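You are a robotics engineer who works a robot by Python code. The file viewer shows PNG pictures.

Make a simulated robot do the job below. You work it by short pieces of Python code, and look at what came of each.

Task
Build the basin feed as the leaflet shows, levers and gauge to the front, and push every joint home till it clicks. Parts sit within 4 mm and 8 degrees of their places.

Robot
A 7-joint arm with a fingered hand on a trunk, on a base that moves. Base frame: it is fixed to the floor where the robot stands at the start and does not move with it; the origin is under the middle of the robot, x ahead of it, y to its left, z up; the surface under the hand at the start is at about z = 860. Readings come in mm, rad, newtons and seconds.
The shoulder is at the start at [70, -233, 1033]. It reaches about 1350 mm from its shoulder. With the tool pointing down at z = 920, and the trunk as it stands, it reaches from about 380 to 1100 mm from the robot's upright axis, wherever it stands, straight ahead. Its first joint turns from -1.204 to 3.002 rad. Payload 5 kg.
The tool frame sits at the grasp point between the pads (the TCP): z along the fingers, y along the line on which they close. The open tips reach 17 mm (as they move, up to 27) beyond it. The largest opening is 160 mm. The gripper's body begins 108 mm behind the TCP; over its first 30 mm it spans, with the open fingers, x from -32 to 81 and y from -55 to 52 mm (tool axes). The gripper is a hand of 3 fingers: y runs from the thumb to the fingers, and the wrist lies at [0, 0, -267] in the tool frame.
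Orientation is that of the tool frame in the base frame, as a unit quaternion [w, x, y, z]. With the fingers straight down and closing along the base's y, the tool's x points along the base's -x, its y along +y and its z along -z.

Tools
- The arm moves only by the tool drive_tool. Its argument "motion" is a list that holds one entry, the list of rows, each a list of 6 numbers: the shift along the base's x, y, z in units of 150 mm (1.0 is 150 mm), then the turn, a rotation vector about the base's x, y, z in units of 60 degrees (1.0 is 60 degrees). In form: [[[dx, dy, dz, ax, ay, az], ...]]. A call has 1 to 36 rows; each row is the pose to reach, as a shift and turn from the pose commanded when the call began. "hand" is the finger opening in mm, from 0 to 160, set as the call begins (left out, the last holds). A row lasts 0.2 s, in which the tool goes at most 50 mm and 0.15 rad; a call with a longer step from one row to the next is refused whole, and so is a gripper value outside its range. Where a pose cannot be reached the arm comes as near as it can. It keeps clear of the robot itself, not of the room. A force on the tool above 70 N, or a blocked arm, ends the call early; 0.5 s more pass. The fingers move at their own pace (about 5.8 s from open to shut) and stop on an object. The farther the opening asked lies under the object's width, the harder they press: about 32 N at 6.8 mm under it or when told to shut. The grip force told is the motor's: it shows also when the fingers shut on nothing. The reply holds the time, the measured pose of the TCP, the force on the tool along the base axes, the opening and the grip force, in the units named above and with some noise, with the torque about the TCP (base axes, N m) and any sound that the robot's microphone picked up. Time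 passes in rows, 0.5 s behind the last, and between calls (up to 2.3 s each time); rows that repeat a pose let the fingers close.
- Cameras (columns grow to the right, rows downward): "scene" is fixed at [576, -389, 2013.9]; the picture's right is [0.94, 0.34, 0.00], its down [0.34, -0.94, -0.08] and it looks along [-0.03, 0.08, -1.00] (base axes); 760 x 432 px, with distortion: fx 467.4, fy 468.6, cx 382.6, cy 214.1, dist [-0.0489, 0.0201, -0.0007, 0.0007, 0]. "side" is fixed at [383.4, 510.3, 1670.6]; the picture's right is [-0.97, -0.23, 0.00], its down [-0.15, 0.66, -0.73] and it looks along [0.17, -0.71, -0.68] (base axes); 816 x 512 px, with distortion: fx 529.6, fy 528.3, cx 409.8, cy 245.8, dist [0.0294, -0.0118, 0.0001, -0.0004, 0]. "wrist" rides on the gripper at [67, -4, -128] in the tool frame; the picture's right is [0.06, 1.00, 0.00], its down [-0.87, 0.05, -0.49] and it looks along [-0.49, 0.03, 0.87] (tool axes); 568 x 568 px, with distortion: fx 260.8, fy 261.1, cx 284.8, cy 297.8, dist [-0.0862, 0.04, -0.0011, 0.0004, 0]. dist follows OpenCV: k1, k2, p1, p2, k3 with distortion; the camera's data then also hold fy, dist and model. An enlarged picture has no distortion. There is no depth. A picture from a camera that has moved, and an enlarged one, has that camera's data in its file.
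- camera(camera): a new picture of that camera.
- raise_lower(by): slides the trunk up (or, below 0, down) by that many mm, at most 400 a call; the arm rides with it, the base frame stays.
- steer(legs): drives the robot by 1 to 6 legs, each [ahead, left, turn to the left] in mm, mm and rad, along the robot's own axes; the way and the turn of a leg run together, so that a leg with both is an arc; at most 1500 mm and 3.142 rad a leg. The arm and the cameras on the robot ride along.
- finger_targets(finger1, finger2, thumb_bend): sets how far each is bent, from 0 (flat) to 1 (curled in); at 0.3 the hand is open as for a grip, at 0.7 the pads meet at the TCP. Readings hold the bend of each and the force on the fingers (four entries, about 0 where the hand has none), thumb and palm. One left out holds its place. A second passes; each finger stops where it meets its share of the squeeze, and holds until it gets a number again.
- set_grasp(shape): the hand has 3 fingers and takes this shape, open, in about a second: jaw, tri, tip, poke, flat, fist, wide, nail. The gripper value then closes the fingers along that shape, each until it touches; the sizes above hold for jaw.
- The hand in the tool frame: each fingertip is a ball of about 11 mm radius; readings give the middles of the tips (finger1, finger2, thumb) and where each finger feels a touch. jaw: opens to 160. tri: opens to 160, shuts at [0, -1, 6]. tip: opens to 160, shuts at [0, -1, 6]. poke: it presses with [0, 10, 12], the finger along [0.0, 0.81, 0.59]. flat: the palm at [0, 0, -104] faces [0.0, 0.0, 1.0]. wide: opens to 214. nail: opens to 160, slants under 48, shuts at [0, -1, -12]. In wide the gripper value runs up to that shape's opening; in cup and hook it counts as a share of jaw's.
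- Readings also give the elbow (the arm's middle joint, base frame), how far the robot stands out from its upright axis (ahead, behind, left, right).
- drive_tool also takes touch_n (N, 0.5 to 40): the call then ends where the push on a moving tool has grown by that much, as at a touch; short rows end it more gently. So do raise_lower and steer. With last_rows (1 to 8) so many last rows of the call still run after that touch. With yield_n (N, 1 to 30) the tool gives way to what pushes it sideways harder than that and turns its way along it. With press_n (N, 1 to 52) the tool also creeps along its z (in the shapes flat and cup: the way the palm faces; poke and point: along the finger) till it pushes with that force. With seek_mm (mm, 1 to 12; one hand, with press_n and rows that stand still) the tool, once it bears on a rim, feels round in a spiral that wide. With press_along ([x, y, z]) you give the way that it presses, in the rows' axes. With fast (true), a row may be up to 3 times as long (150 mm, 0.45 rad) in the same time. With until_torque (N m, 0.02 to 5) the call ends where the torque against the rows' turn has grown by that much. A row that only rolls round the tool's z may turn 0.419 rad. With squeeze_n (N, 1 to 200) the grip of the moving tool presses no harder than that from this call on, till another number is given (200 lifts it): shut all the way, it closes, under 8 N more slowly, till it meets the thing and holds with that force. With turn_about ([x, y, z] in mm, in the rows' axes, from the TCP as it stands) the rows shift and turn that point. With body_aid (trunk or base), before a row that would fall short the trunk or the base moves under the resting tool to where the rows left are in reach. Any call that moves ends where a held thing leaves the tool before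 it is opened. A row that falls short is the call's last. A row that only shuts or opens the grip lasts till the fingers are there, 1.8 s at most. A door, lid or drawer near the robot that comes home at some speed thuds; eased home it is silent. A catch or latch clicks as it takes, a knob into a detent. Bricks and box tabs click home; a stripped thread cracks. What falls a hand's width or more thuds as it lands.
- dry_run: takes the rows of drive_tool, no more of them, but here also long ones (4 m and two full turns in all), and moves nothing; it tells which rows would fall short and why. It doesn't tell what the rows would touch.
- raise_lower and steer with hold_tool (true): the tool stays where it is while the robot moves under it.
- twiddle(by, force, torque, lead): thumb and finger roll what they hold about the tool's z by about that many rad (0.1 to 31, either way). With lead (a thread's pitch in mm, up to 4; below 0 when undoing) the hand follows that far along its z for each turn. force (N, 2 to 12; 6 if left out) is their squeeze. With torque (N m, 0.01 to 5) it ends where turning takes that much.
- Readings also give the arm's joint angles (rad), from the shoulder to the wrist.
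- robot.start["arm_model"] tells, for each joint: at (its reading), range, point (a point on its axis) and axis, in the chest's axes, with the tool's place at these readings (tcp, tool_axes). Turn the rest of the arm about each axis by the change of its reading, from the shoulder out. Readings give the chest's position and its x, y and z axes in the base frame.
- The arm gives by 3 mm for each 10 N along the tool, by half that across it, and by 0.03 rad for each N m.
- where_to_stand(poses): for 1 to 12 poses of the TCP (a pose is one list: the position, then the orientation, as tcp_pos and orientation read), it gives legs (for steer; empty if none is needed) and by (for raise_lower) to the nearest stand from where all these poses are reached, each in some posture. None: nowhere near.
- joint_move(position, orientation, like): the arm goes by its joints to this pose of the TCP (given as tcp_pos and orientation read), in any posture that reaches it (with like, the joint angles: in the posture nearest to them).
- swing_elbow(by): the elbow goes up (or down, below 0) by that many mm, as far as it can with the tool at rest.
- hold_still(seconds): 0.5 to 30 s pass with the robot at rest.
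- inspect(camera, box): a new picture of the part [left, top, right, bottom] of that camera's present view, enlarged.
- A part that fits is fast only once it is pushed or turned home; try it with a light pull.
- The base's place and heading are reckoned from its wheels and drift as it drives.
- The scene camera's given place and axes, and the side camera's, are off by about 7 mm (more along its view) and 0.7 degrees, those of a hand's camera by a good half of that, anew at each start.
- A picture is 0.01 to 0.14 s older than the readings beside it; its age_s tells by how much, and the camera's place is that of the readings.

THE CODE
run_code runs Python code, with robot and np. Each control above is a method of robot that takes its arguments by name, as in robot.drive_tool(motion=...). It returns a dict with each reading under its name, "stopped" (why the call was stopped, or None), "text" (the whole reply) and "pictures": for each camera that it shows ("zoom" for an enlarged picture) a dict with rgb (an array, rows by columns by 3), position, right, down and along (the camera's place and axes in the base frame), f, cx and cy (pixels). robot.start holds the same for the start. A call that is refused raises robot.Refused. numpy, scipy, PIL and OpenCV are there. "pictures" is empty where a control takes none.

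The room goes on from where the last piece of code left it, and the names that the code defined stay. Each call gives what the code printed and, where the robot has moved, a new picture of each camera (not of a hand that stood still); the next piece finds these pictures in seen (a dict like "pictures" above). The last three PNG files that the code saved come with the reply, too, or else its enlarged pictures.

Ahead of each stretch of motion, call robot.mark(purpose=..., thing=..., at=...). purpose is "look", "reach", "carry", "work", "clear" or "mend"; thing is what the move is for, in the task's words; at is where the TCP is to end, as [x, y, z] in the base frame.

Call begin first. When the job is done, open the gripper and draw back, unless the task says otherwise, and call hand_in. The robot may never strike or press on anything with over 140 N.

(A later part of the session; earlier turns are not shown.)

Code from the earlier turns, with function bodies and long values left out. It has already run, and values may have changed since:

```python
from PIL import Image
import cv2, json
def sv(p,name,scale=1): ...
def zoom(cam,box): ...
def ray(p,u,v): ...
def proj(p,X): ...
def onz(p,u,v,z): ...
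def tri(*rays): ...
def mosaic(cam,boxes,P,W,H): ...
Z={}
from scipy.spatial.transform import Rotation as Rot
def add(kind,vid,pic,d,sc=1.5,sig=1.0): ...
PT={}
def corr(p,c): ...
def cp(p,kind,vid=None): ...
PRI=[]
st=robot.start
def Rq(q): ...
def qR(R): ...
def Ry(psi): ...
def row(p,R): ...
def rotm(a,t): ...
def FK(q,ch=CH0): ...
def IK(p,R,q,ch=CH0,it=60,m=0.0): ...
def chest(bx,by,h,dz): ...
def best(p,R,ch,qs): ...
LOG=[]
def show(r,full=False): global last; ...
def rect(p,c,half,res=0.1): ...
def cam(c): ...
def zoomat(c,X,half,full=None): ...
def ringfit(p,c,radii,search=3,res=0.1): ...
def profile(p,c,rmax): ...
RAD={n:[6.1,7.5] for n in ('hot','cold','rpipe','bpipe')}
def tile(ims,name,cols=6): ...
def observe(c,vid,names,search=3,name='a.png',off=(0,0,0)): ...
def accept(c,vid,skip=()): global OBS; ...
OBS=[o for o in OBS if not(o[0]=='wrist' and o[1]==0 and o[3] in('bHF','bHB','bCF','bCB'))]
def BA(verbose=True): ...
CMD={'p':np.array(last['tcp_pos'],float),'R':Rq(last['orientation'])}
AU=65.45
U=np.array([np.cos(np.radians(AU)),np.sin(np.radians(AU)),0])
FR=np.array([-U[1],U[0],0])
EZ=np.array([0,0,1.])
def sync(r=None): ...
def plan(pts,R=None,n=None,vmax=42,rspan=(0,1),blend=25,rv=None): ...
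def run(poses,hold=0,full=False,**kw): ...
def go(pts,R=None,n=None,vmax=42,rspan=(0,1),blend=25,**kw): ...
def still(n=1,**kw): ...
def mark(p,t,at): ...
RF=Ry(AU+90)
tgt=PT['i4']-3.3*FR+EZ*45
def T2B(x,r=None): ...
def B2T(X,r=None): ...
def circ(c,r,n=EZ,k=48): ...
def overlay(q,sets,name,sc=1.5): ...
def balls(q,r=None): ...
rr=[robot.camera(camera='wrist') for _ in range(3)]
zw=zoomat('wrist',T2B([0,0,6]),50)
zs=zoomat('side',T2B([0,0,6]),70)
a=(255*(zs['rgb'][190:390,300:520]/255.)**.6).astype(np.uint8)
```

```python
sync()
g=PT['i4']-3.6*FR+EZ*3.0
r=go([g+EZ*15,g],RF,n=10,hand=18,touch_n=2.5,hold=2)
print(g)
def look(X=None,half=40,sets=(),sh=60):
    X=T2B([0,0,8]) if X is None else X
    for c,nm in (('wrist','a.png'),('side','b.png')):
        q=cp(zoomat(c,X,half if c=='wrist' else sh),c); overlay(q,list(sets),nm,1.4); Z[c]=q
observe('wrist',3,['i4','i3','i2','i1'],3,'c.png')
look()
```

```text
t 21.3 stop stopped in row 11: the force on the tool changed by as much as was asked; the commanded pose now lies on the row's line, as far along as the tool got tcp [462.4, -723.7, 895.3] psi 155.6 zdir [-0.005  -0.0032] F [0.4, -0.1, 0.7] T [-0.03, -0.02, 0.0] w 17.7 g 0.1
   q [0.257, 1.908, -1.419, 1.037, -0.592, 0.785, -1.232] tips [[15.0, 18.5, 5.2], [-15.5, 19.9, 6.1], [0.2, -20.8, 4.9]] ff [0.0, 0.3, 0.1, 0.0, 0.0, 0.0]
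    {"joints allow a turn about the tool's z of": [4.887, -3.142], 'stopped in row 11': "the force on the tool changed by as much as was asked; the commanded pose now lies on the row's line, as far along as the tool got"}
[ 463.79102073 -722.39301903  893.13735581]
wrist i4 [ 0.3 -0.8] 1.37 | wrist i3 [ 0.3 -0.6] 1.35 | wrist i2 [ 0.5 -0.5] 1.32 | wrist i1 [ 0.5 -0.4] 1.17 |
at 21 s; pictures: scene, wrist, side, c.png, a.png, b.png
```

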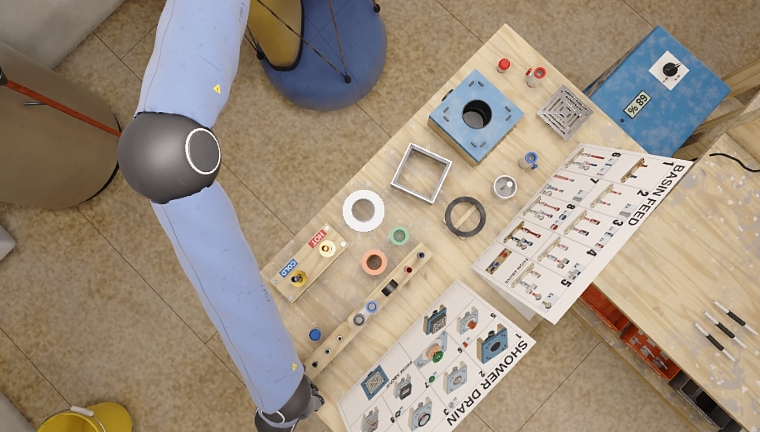

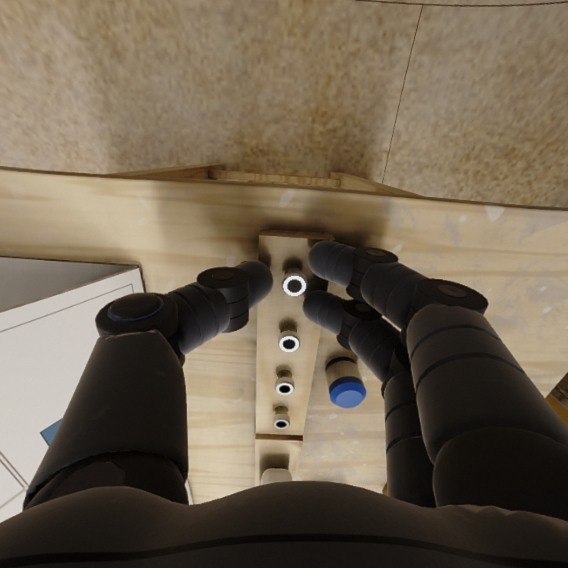

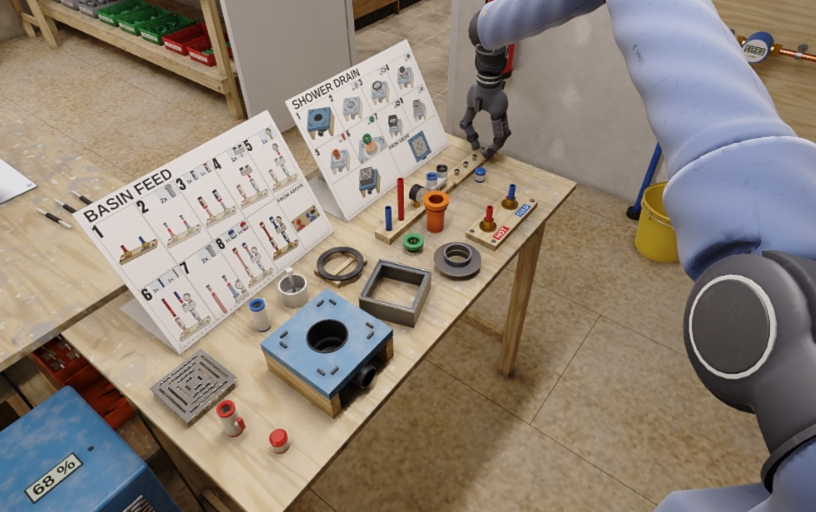

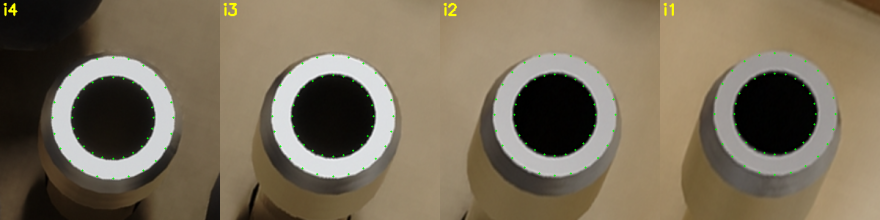

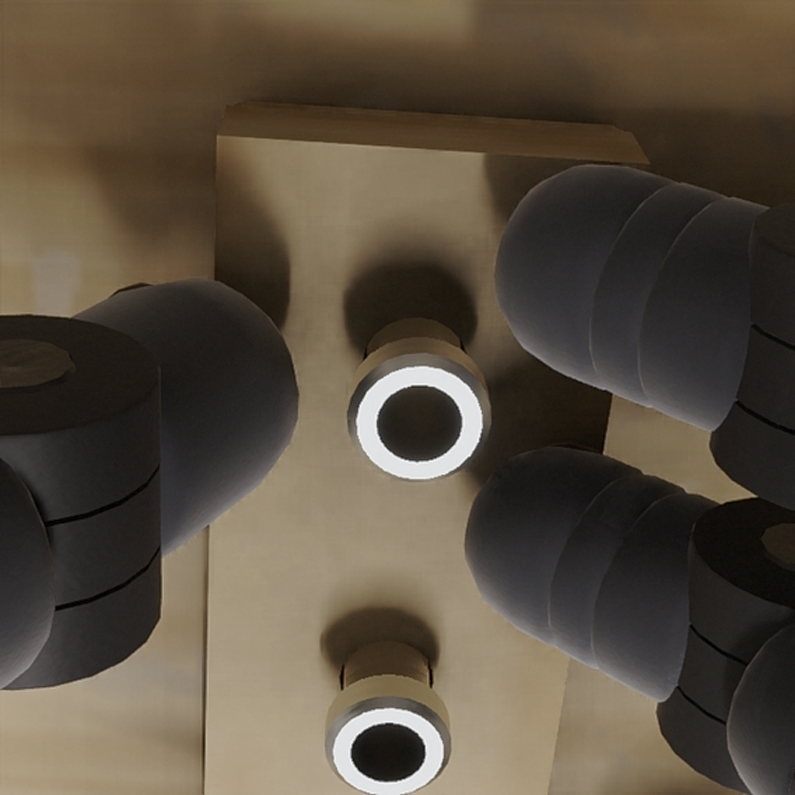

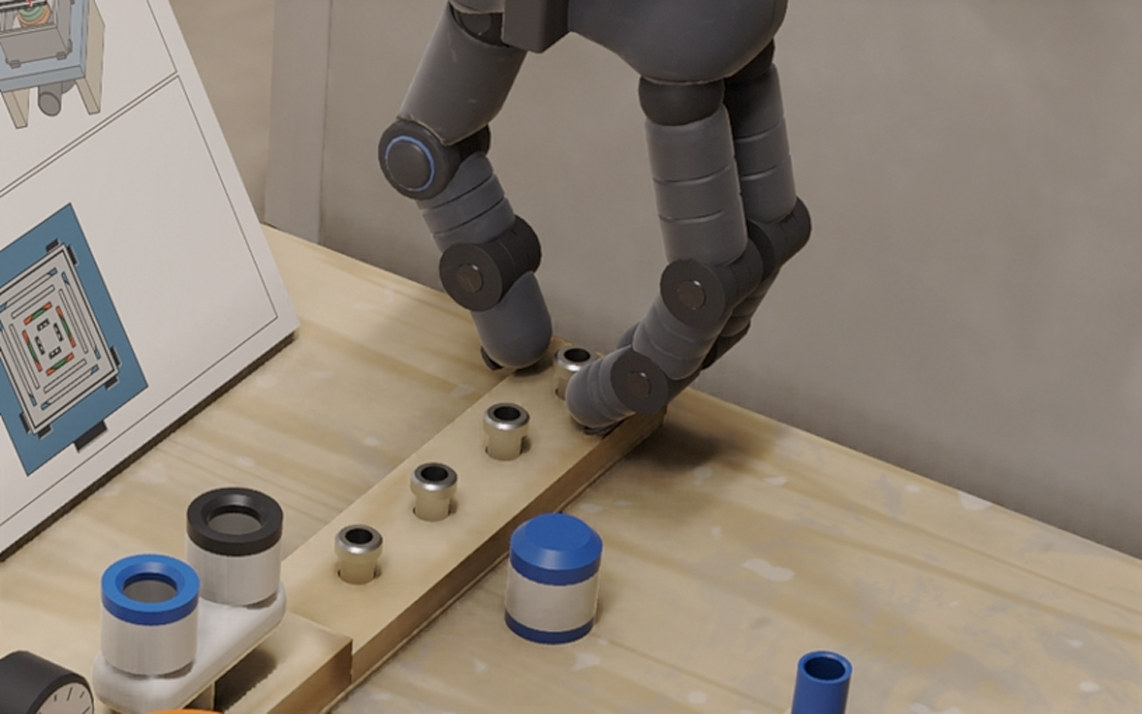

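```python
accept('wrist',3);BA(['i4'])
def camR(p): return np.stack([p['right'],p['down'],p['along']],1)
MT=[]
for r_ in [st]+LOG:
    if 'wrist' in r_['pictures']:
        p=r_['pictures']['wrist'];print(B2T(p['position'],r_).round(2),(Rq(r_['orientation']).inv()*Rot.from_matrix(camR(p))).as_rotvec().round(4))
for v,r_ in ((1,LOG[1]),(2,LOG[2]),(3,LOG[3])):
    p=[o for o in OBS if o[0]=='wrist' and o[1]==v][0][2]; print(v,B2T(p['position'],r_).round(2),(Rq(r_['orientation']).inv()*Rot.from_matrix(camR(p))).as_rotvec().round(4))
g=PT['i4']-4.0*FR; g[2]=894.8
r=go([g],n=3,hand=0,squeeze_n=7,hold=5)
look()
```

```text
cost 18.7 [] last view 3 [0.18 0.21 0.25] [ 0.0002  0.0006 -0.0001]
wrist [-3.   1.2  0.4] [ 0.25  0.01 -0.  ]
i4 [ 460.6 -721.   890.1] [0.4 0.4 0.6]
[  67.26   -5.1  -128.17] [-0.4135 -0.3875  1.4737]
1 [  66.51   -4.16 -128.66] [-0.4108 -0.3876  1.4733]
2 [  65.77   -2.69 -127.03] [-0.4124 -0.3871  1.4741]
3 [  66.02   -4.09 -127.38] [-0.4114 -0.3881  1.4733]
t 24.0 stop None tcp [466.5, -722.5, 894.4] psi 155.6 zdir [-0.005  -0.0032] F [0.1, 0.6, 3.5] T [0.03, -0.01, 0.0] w 2.0 g 7.2
   q [0.253, 1.904, -1.412, 1.031, -0.593, 0.787, -1.232] tips [[15.1, 9.0, 6.3], [-14.9, 9.1, 5.8], [-0.3, -12.3, 4.0]] ff [4.0, 4.7, 0.0, 0.1, 5.7, 0.0]
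    {'mean force': [-0.33, -0.47, 2.25], 'touch': [[7.0, 7.6, 6.2], [-10.7, 6.8, 9.2], [-1.1, -3.7, 6.9]], "joints allow a turn about the tool's z of": [4.887, -3.142]}
at 24 s; pictures: scene, wrist, side, a.png, b.png
```

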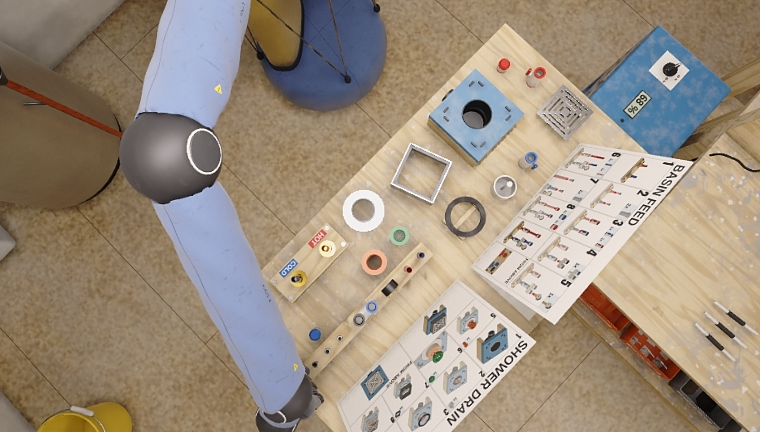

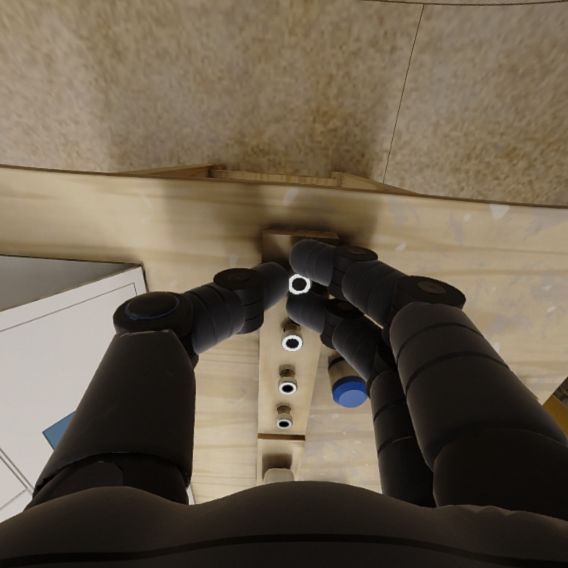

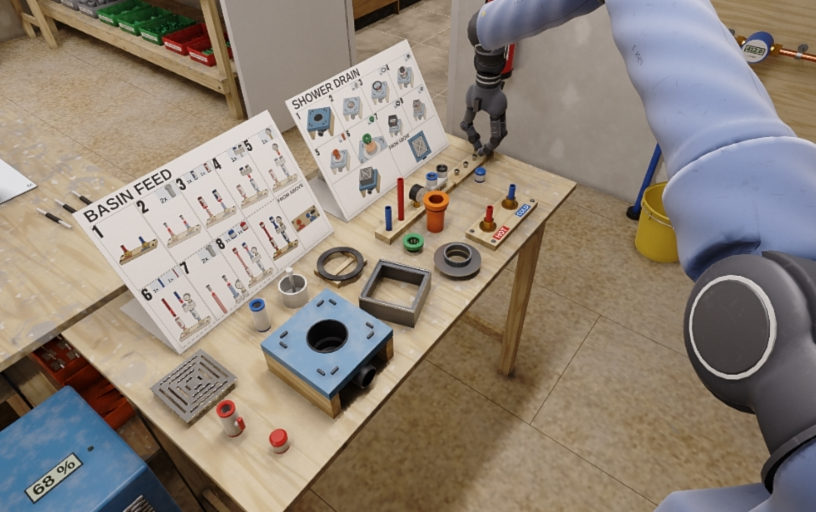

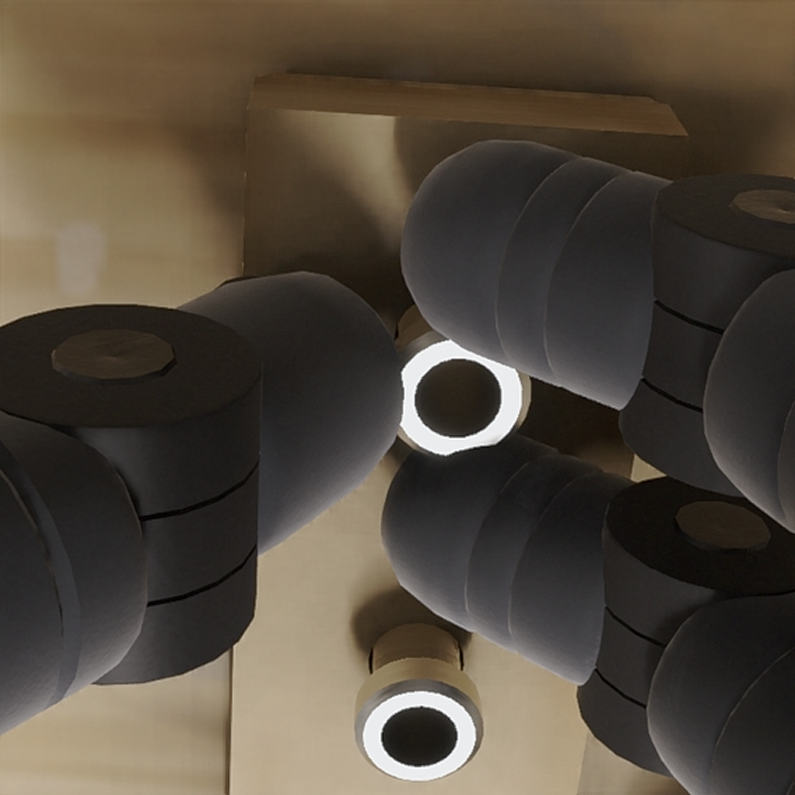

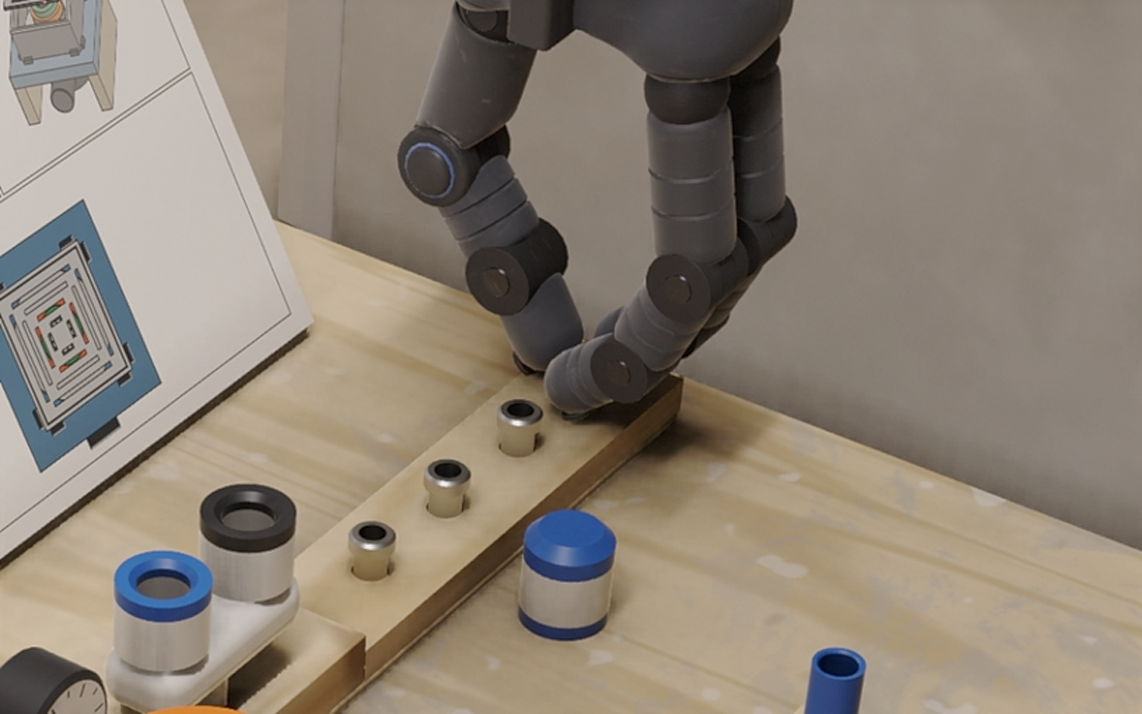

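```python
MT=[]
def tool():
    p=cam('wrist'); 
    if not MT or MT[-1][0]!=last['time']: MT.append((last['time'],B2T(p['position']),Rq(last['orientation']).inv()*Rot.from_matrix(camR(p))))
    t=np.mean([m[1] for m in MT]+[[67.26,-5.1,-128.17],[66.51,-4.16,-128.66],[65.77,-2.69,-127.03],[66.02,-4.09,-127.38]]+[[67,-4,-128]]*3,0)
    Rm=Rot.concatenate([m[2] for m in MT]+[Rot.from_rotvec([-.412,-.3876,1.4736])]*4).mean()
    R=Rot.from_matrix(camR(p))*Rm.inv()
    return {'tcp_pos':p['position']-R.apply(t),'orientation':qR(R)}
print(tool())
mark('carry','first pipe sleeve to the cold stub',PT['cold']-6*FR+EZ*10)
r=go([CMD['p']+EZ*40],n=8,hold=0)
print(tool())
look()
```

```text
{'tcp_pos': array([ 465.2152709 , -723.67377964,  894.71397118]), 'orientation': [-0.0029272531066960312, -0.5415267152406729, 0.8406770433804672, -0.0015351231132563754]}
t 25.9 stop None tcp [466.4, -721.5, 935.3] psi 155.6 zdir [-0.005  -0.0032] F [0.3, 0.0, 0.7] T [0.01, -0.02, -0.01] w 1.7 g 4.9
   q [0.227, 1.957, -1.379, 1.059, -0.614, 0.81, -1.237] tips [[15.1, 9.0, 6.3], [-14.9, 9.1, 5.8], [-0.3, -12.3, 4.0]] ff [3.5, 3.1, 0.0, 0.0, 3.4, 0.0]
    {'touch': [[7.4, 6.4, 6.1], [-7.3, 7.1, 6.3], [0.8, -2.1, 5.3]], "joints allow a turn about the tool's z of": [4.887, -3.142]}
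{'tcp_pos': array([ 466.77114248, -719.97843366,  935.67963684]), 'orientation': [0.003043922793693171, 0.5424441300830587, -0.8400863625795889, -6.066510743338305e-05]}
at 26 s; pictures: scene, wrist, side, a.png, b.png
```

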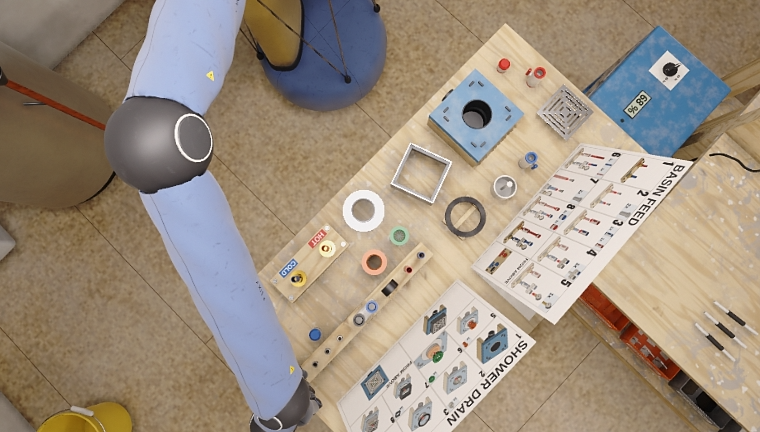

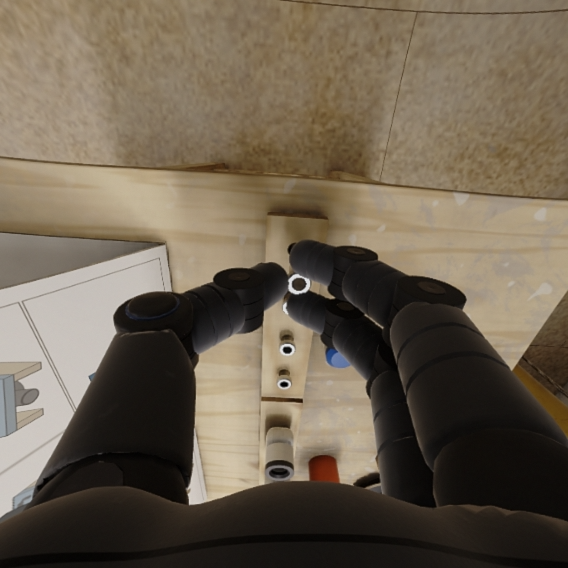

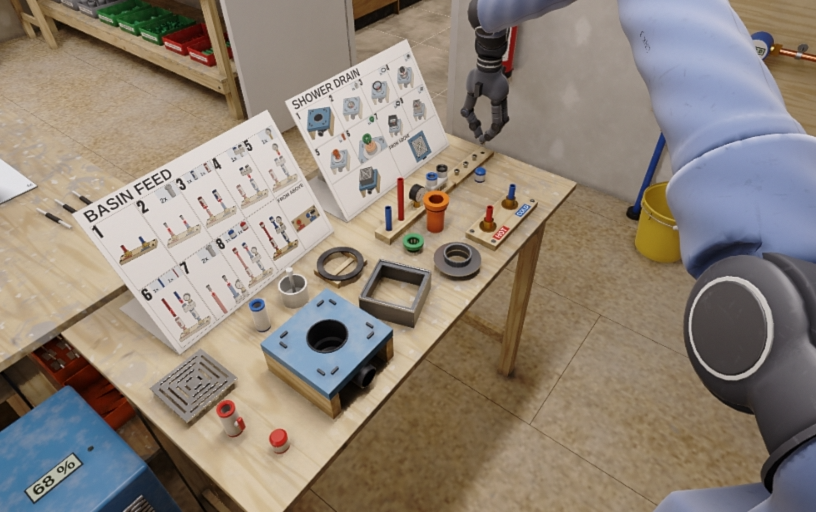

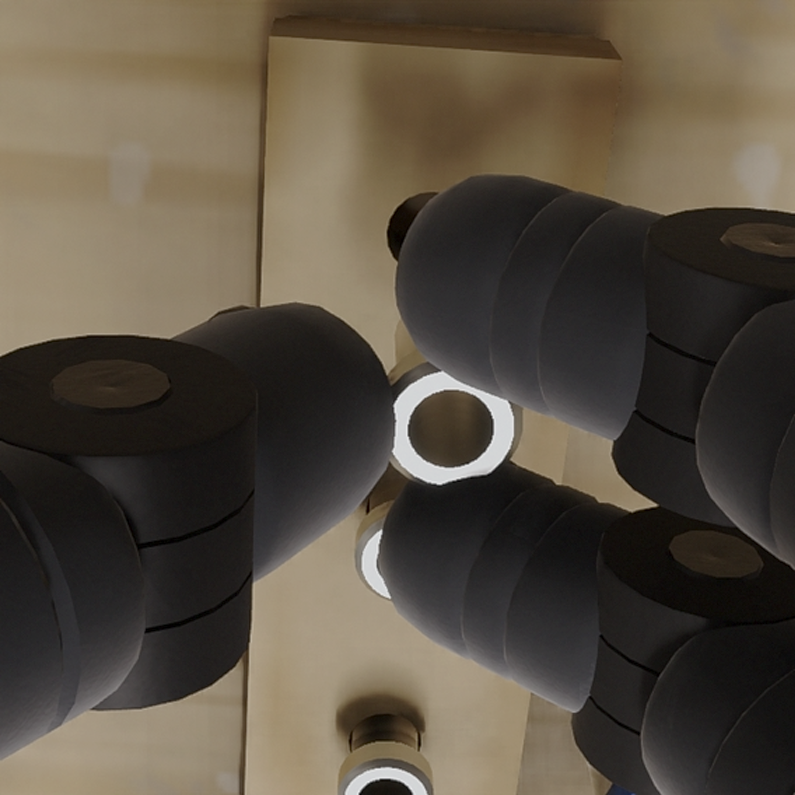

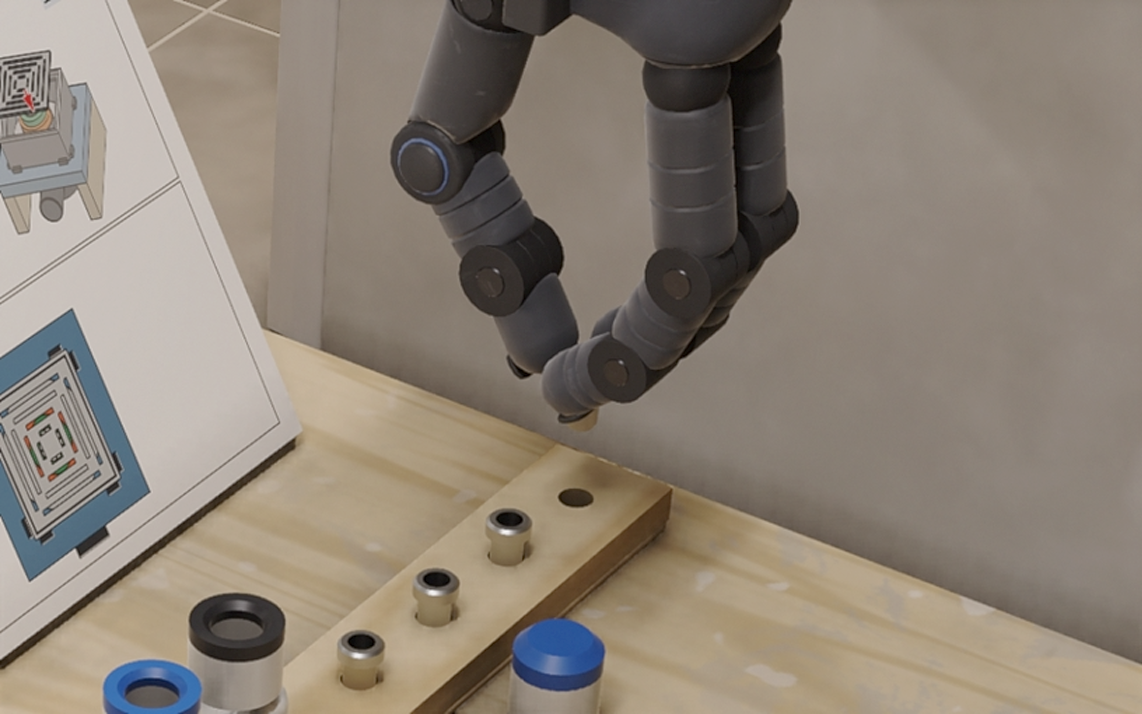

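```python
VDEF=np.array([.6,.6,.6,.0015,.0015,.0015])
observe('wrist',4,['i2','i1','mblack'],3,'c.png');accept('wrist',4)
print(CMD['p'])
CMD['p']=np.array([466.0,-721.7,935.2]); CMD['R']=Rq(last['orientation'])
tgt=PT['cold']-5.5*FR+EZ*38
r=go([CMD['p']*.7+tgt*.3+EZ*35,tgt+EZ*10],RF,blend=60) if False else go([CMD['p']*.75+tgt*.25+EZ*40,tgt+EZ*14,tgt],RF,blend=40,vmax=35,hold=1)
print(tgt)
observe('wrist',5,['hot','bCF','bCB','bHB','bHF','cold'],3,'c.png')
look(T2B([0,4,22]),35,50)
```

```text
wrist i2 [0.8 1.5] 1.37 | wrist i1 [0.8 1.8] 1.28 | wrist mblack [1.3 2.7] 0.82 | 
[ 464.25120312 -722.62637632  934.8       ]
t 29.3 stop None tcp [374.3, -509.5, 973.0] psi 155.7 zdir [0.0017 0.0011] F [-0.2, 0.4, 0.3] T [0.0, -0.01, 0.0] w 1.6 g 4.3
   q [0.45, 2.309, -1.471, 1.791, -0.592, 0.468, -1.059] tips [[15.1, 9.0, 6.3], [-14.9, 9.1, 5.8], [-0.3, -12.3, 4.0]] ff [3.5, 3.1, 0.1, 0.0, 3.2, 0.0]
    {'touch': [[6.4, 6.6, 6.1], [-6.9, 6.4, 6.4], [-0.7, -2.0, 4.9]], "joints allow a turn about the tool's z of": [4.363, -2.443]}
[ 374.25814042 -509.29802342  972.88760305]
wrist hot [-0.4  1.2] 1.04 | wrist bCF [-0.4  1.2] 0.73 | wrist bCB [-0.5  2. ] 0.65 | wrist bHB [-0.8  0.8] 0.62 | wrist bHF [-0.4  1.5] 0.62 | wrist cold [-0.2  1.2] 0.22 | 
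Traceback (most recent call last):
  File "code23", line 10, in <module>
    look(T2B([0,4,22]),35,50)
    ~~~~^^^^^^^^^^^^^^^^^^^^^
  File "code20", line 9, in look
    q=cp(zoomat(c,X,half if c=='wrist' else sh),c); overlay(q,list(sets),nm,1.4); Z[c]=q
                                                              ~~~~^^^^^^
TypeError: 'int' object is not iterable
at 29 s; pictures: scene, wrist, side, c.png
```

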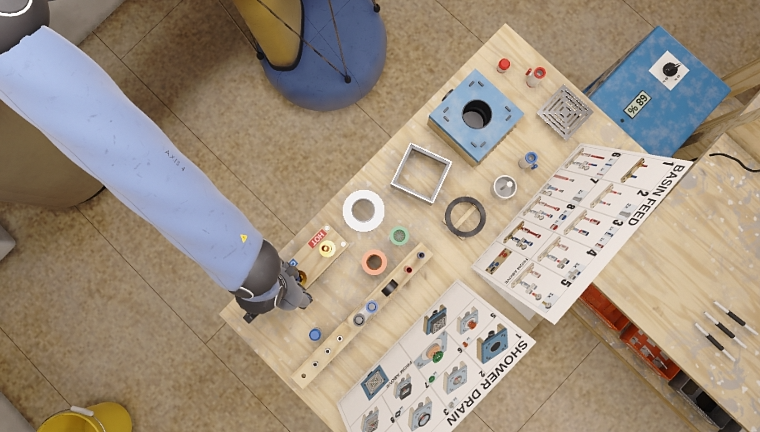

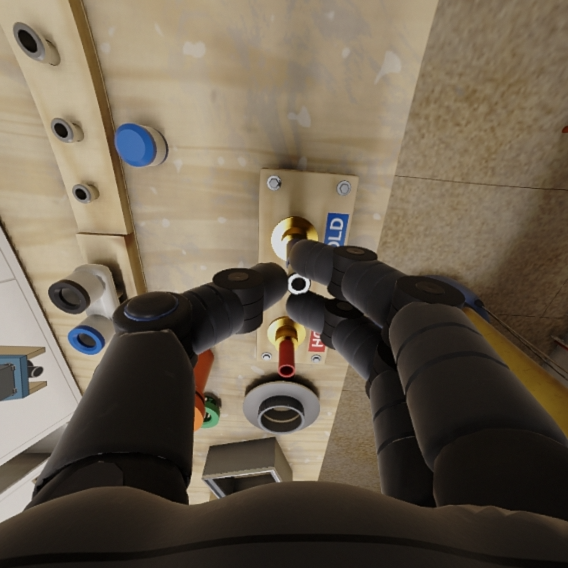

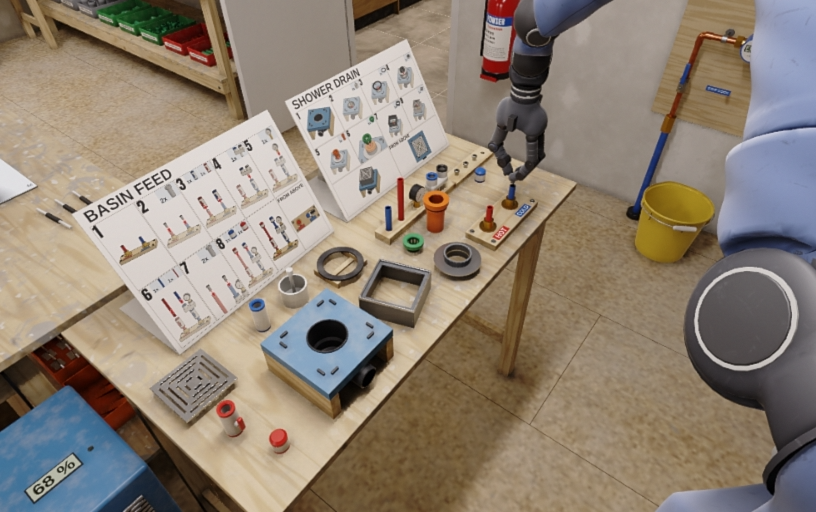

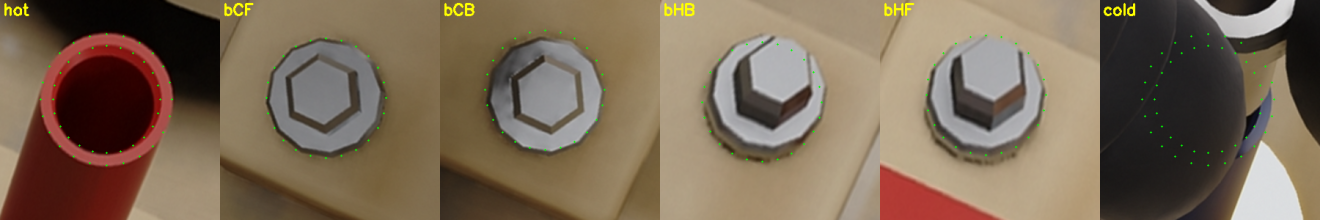

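```python
for n in ('bHF','bHB','bCF','bCB'): RAD[n]=[5.8]
observe('wrist',5,['hot','bCF','bCB','i1','i2','i3','bcap','mblack','mblue'],3,'c.png');accept('wrist',5,skip=('cold','bHB','bHF'))
BA(['cold','hot'])
def held(vid,X,radii,search=4):
    q=cp(zoomat('wrist',X,max(radii)+12),'wrist',vid); Y,s,vis=ringfit(q,X,radii,search); return Y,s,vis
def UF(d): return np.array([d@U,d@FR,d[2]]).round(2)
def look(X=None,half=40,sets=(),sh=50,vid=None,cams=('wrist','side')):
    X=T2B([0,0,8]) if X is None else X; ims=[]
    for c in cams:
        q=cp(zoomat(c,X,half if c=='wrist' else sh),c,vid); Z[c]=q
        d=(np.array(X)-q['position'])@q['along']; h=(half if c=='wrist' else sh)*q['f']/d; u,v=proj(q,X)[0]; k=350/h
        M=np.array([[k,0,350-k*u],[0,k,350-k*v]]); im=cv2.warpAffine(q['rgb'],M,(700,700),flags=cv2.INTER_CUBIC)
        q2=dict(q,f=q['f']*k,cx=k*q['cx']+M[0,2],cy=k*q['cy']+M[1,2],rgb=im.copy()); Z['L'+c]=q2
        im=(255*(im/255.)**.75).astype(np.uint8)
        for P in sets:
            for a,b in proj(q2,P): cv2.circle(im,(int(round(a)),int(round(b))),1,(0,255,0),-1)
        ims.append(im)
    Image.fromarray(np.hstack(ims)).save('a.png')
Y,s,vis=held(5,T2B([0,5.5,4.5]),[4.15,6.2]); print(Y,s,UF(Y-PT['cold']),B2T(Y))
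look(Y-EZ*18,25,[circ(Y,4.15,k=24),circ(Y-EZ*24,5.2,k=24),circ(PT['cold'],7.5,k=24)],32,5)
```

```text
wrist hot [-0.4  1.2] 1.02 | wrist bCF [-0.3  1.6] 0.77 | wrist bCB [-0.6  1.6] 0.75 | wrist i1 [-0.8  1.4] 0.9 | wrist i2 [-0.8  1.6] 0.83 | wrist i3 [-0.8  1.6] 0.79 | wrist bcap [-0.7  1.5] 0.59 | wrist mblack [-0.8  1.3] 0.8 | wrist mblue [-0.7  1.1] 0.85 | 
cost 21.8 [] last view 5 [-0.46 -0.28 -0.43] [ 0.0001 -0.0001 -0.0006]
wrist [-3.   1.  -0.1] [ 0.3   0.01 -0.03]
cold [ 369.  -506.5  934.7] [0.7 0.7 0.7]
hot [ 410.8 -415.2  934.7] [0.9 0.8 0.7]
[ 368.79424504 -507.9314568   968.49404322] 1.0953383 [-1.37 -0.45 33.75] [0.84731796 5.66778786 4.4983936 ]
at 29 s; pictures: c.png, a.png
```

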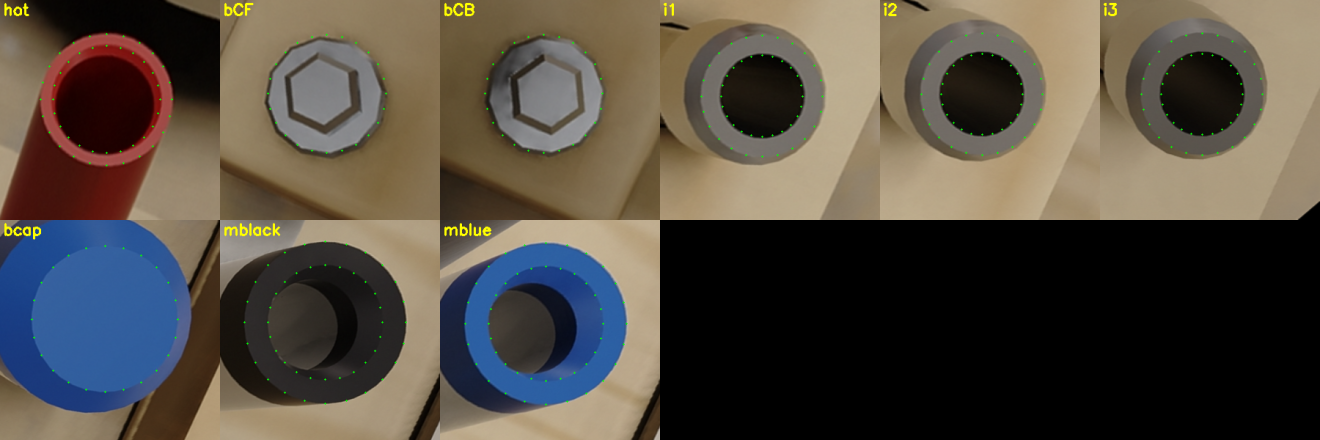

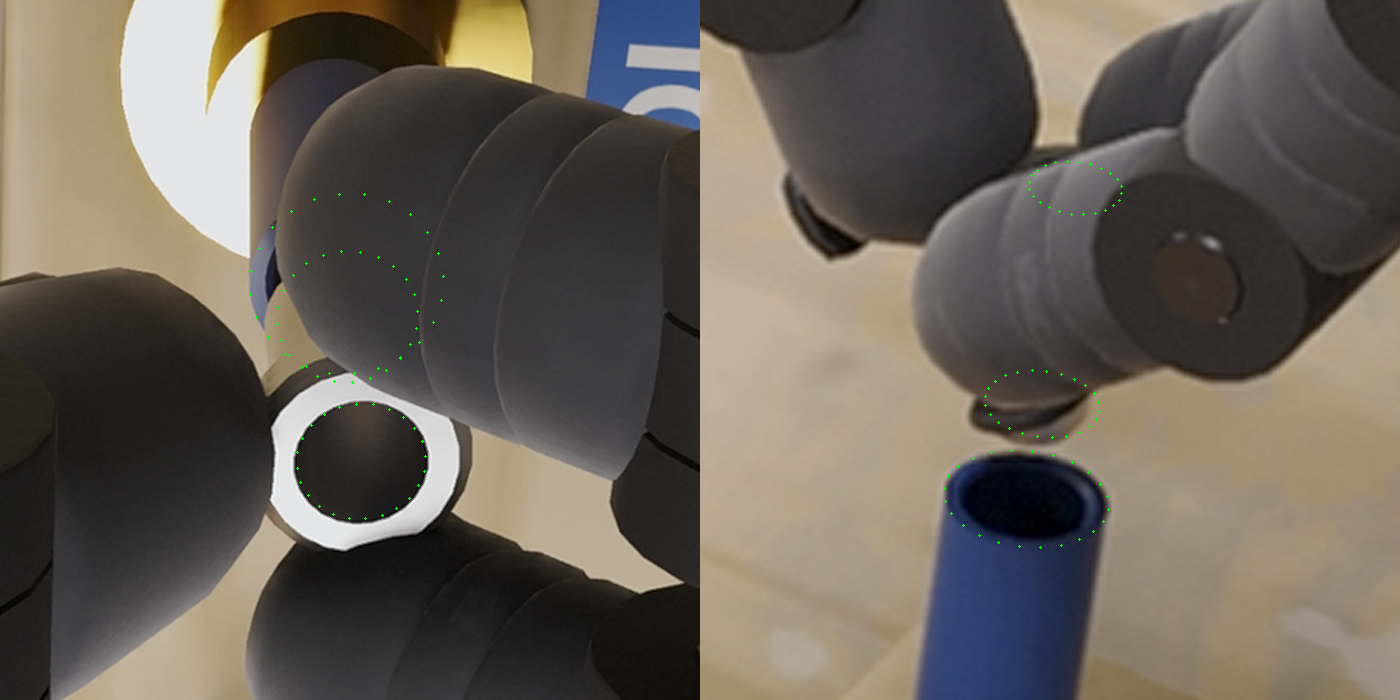

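```python
p=CMD['p']+1.3*U+0.5*FR
r=go([p-EZ*4,p-EZ*30],n=12,blend=3,touch_n=2.5,hold=2)
observe('wrist',6,['hot','bCF','bCB','bcap','i1','i2'],3,'c.png')
look(PT['cold']+EZ*3,25,[circ(PT['cold']+EZ*5,4.15,k=24),circ(PT['cold'],7.5,k=24)],32)
```

```text
t 32.3 stop stopped in row 12: the force on the tool changed by as much as was asked; the commanded pose now lies on the row's line, as far along as the tool got tcp [374.4, -508.5, 944.5] psi 155.7 zdir [0.0006 0.0028] F [0.3, 1.1, 0.6] T [-0.01, -0.01, -0.02] w 0.7 g 6.4
   q [0.461, 2.272, -1.499, 1.787, -0.569, 0.433, -1.052] tips [[15.1, 9.0, 6.3], [-14.9, 9.1, 5.8], [-0.3, -12.3, 4.0]] ff [3.8, 3.3, 0.1, 0.0, 4.2, 0.0]
    {'touch': [[6.6, 6.4, 5.9], [-6.8, 6.3, 5.8], [0.4, -1.5, 5.5]], "joints allow a turn about the tool's z of": [4.363, -2.443], 'stopped in row 12': "the force on the tool changed by as much as was asked; the commanded pose now lies on the row's line, as far along as the tool got"}
wrist hot [-0.2 -1.3] 0.99 | wrist bCF [ 0.1 -0.7] 0.77 | wrist bCB [-0.1 -0.6] 0.79 | wrist bcap [-0.3 -0.6] 0.59 | wrist i1 [-0.4 -0.7] 0.87 | wrist i2 [-0.4 -0.6] 0.83 |
at 32 s; pictures: scene, wrist, side, c.png, a.png
```

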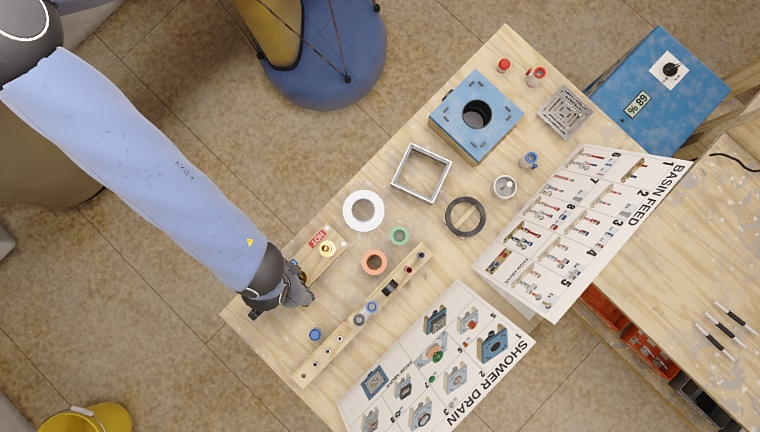

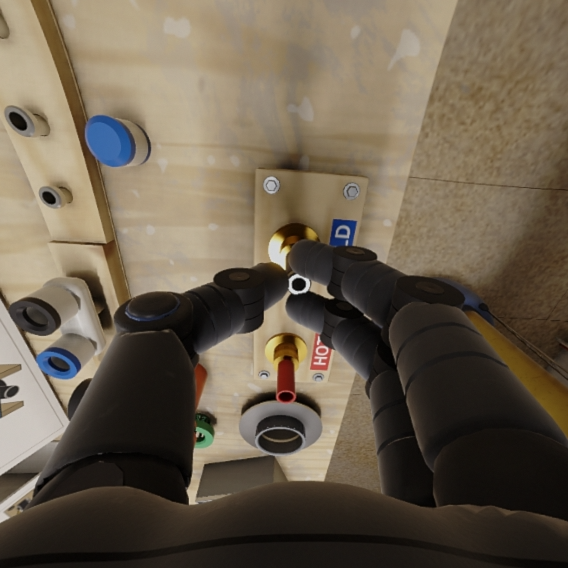

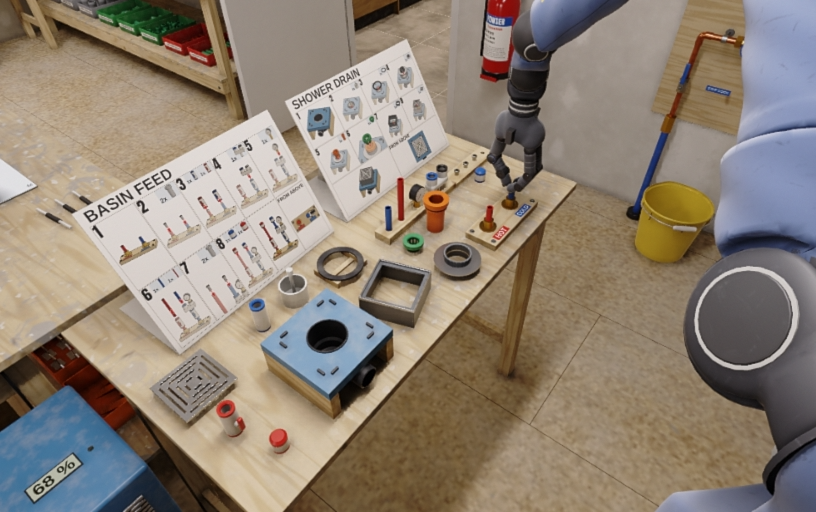

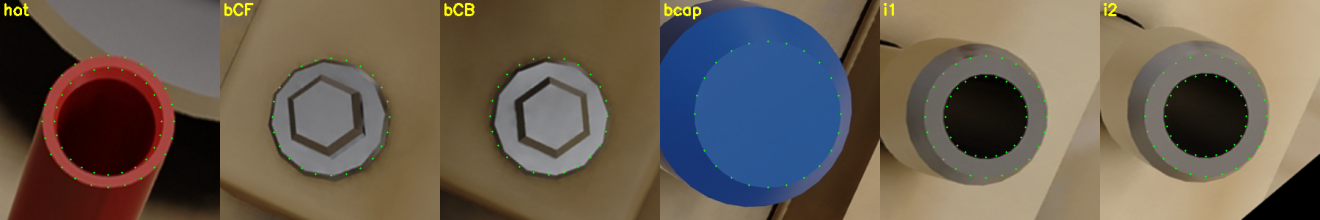

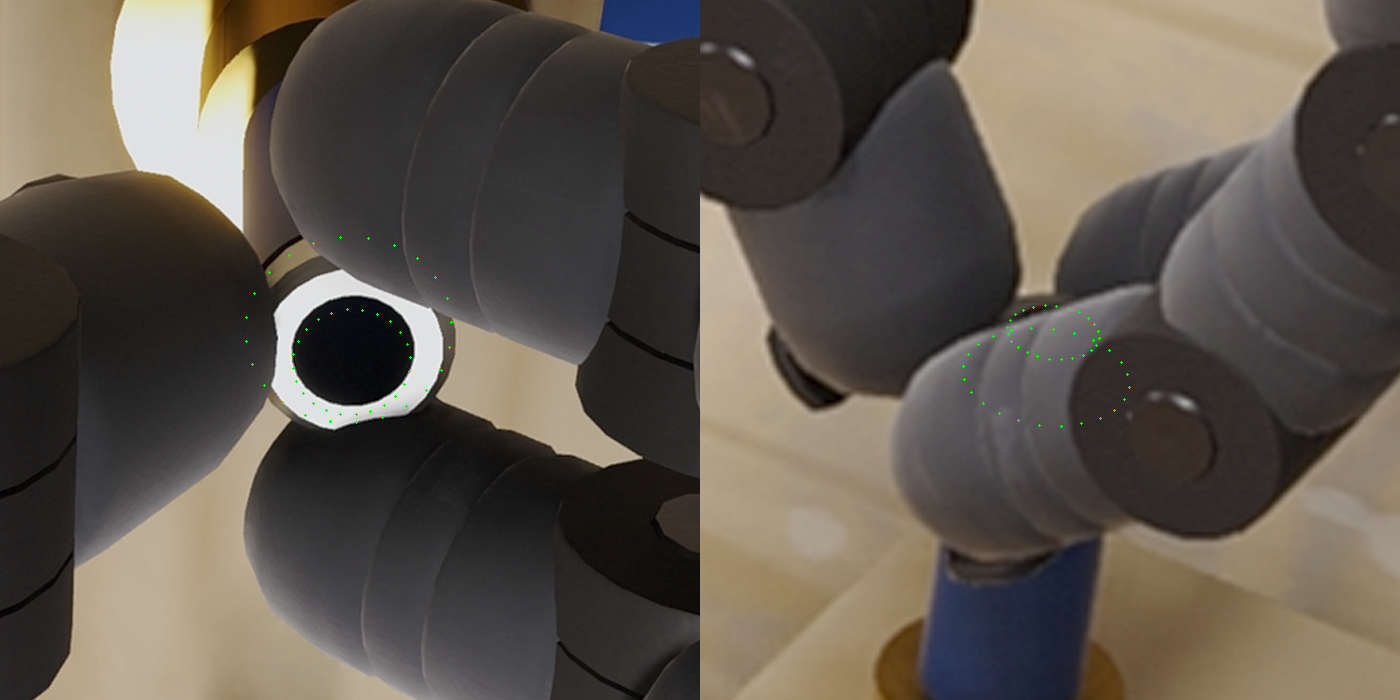

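```python
accept('wrist',6)
mark('work','first pipe sleeve, pressed home',CMD['p']-EZ*1)
r=still(6,press_n=7,squeeze_n=12,hand=0,full=True)
look(PT['cold']+EZ*3,25,[],32)
```

```text
time: 33.8
tcp_pos: [376.2, -510.2, 943.6]
orientation: [0.001, -0.541, 0.841, -0.001]
ft_force: [1.4, -4.0, 5.8]
mean force: [1.63, -2.07, 5.04]
torque: [0.01, -0.02, -0.03]
width: 0.4
grip_force: 12.5
shape: jaw
bend: [0.71, 0.73, 0.7]
finger forces: [7.6, 4.6, 0.0, 0.1, 10.0, 0.1]
fingertips: [[15.1, 8.0, 4.4], [-15.2, 3.5, 2.4], [0.0, -9.8, 4.2]]
touch: [[7.6, 5.6, 7.3], [-7.1, 3.7, 7.4], [0.6, -0.7, 5.8]]
joint angles: [0.461, 2.269, -1.499, 1.787, -0.567, 0.428, -1.051]
elbow: [122.0, -299.2, 1606.7]
joints allow a turn about the tool's z of: [4.363, -2.443]
trunk travel left (down, up): [-699.0, 241.0]
robot x, y, heading: [-13.1, 378.5, 0.305]
stands out: [280.0, 280.0, 280.0, 1041.0]
chest position: [-11.1, 370.5, 1310.0]
chest axes: [[0.9538, 0.3004, -0.0001], [-0.3004, 0.9538, 0.0064], [0.0021, -0.0061, 1.0]]
at 34 s; pictures: scene, wrist, side, a.png
```

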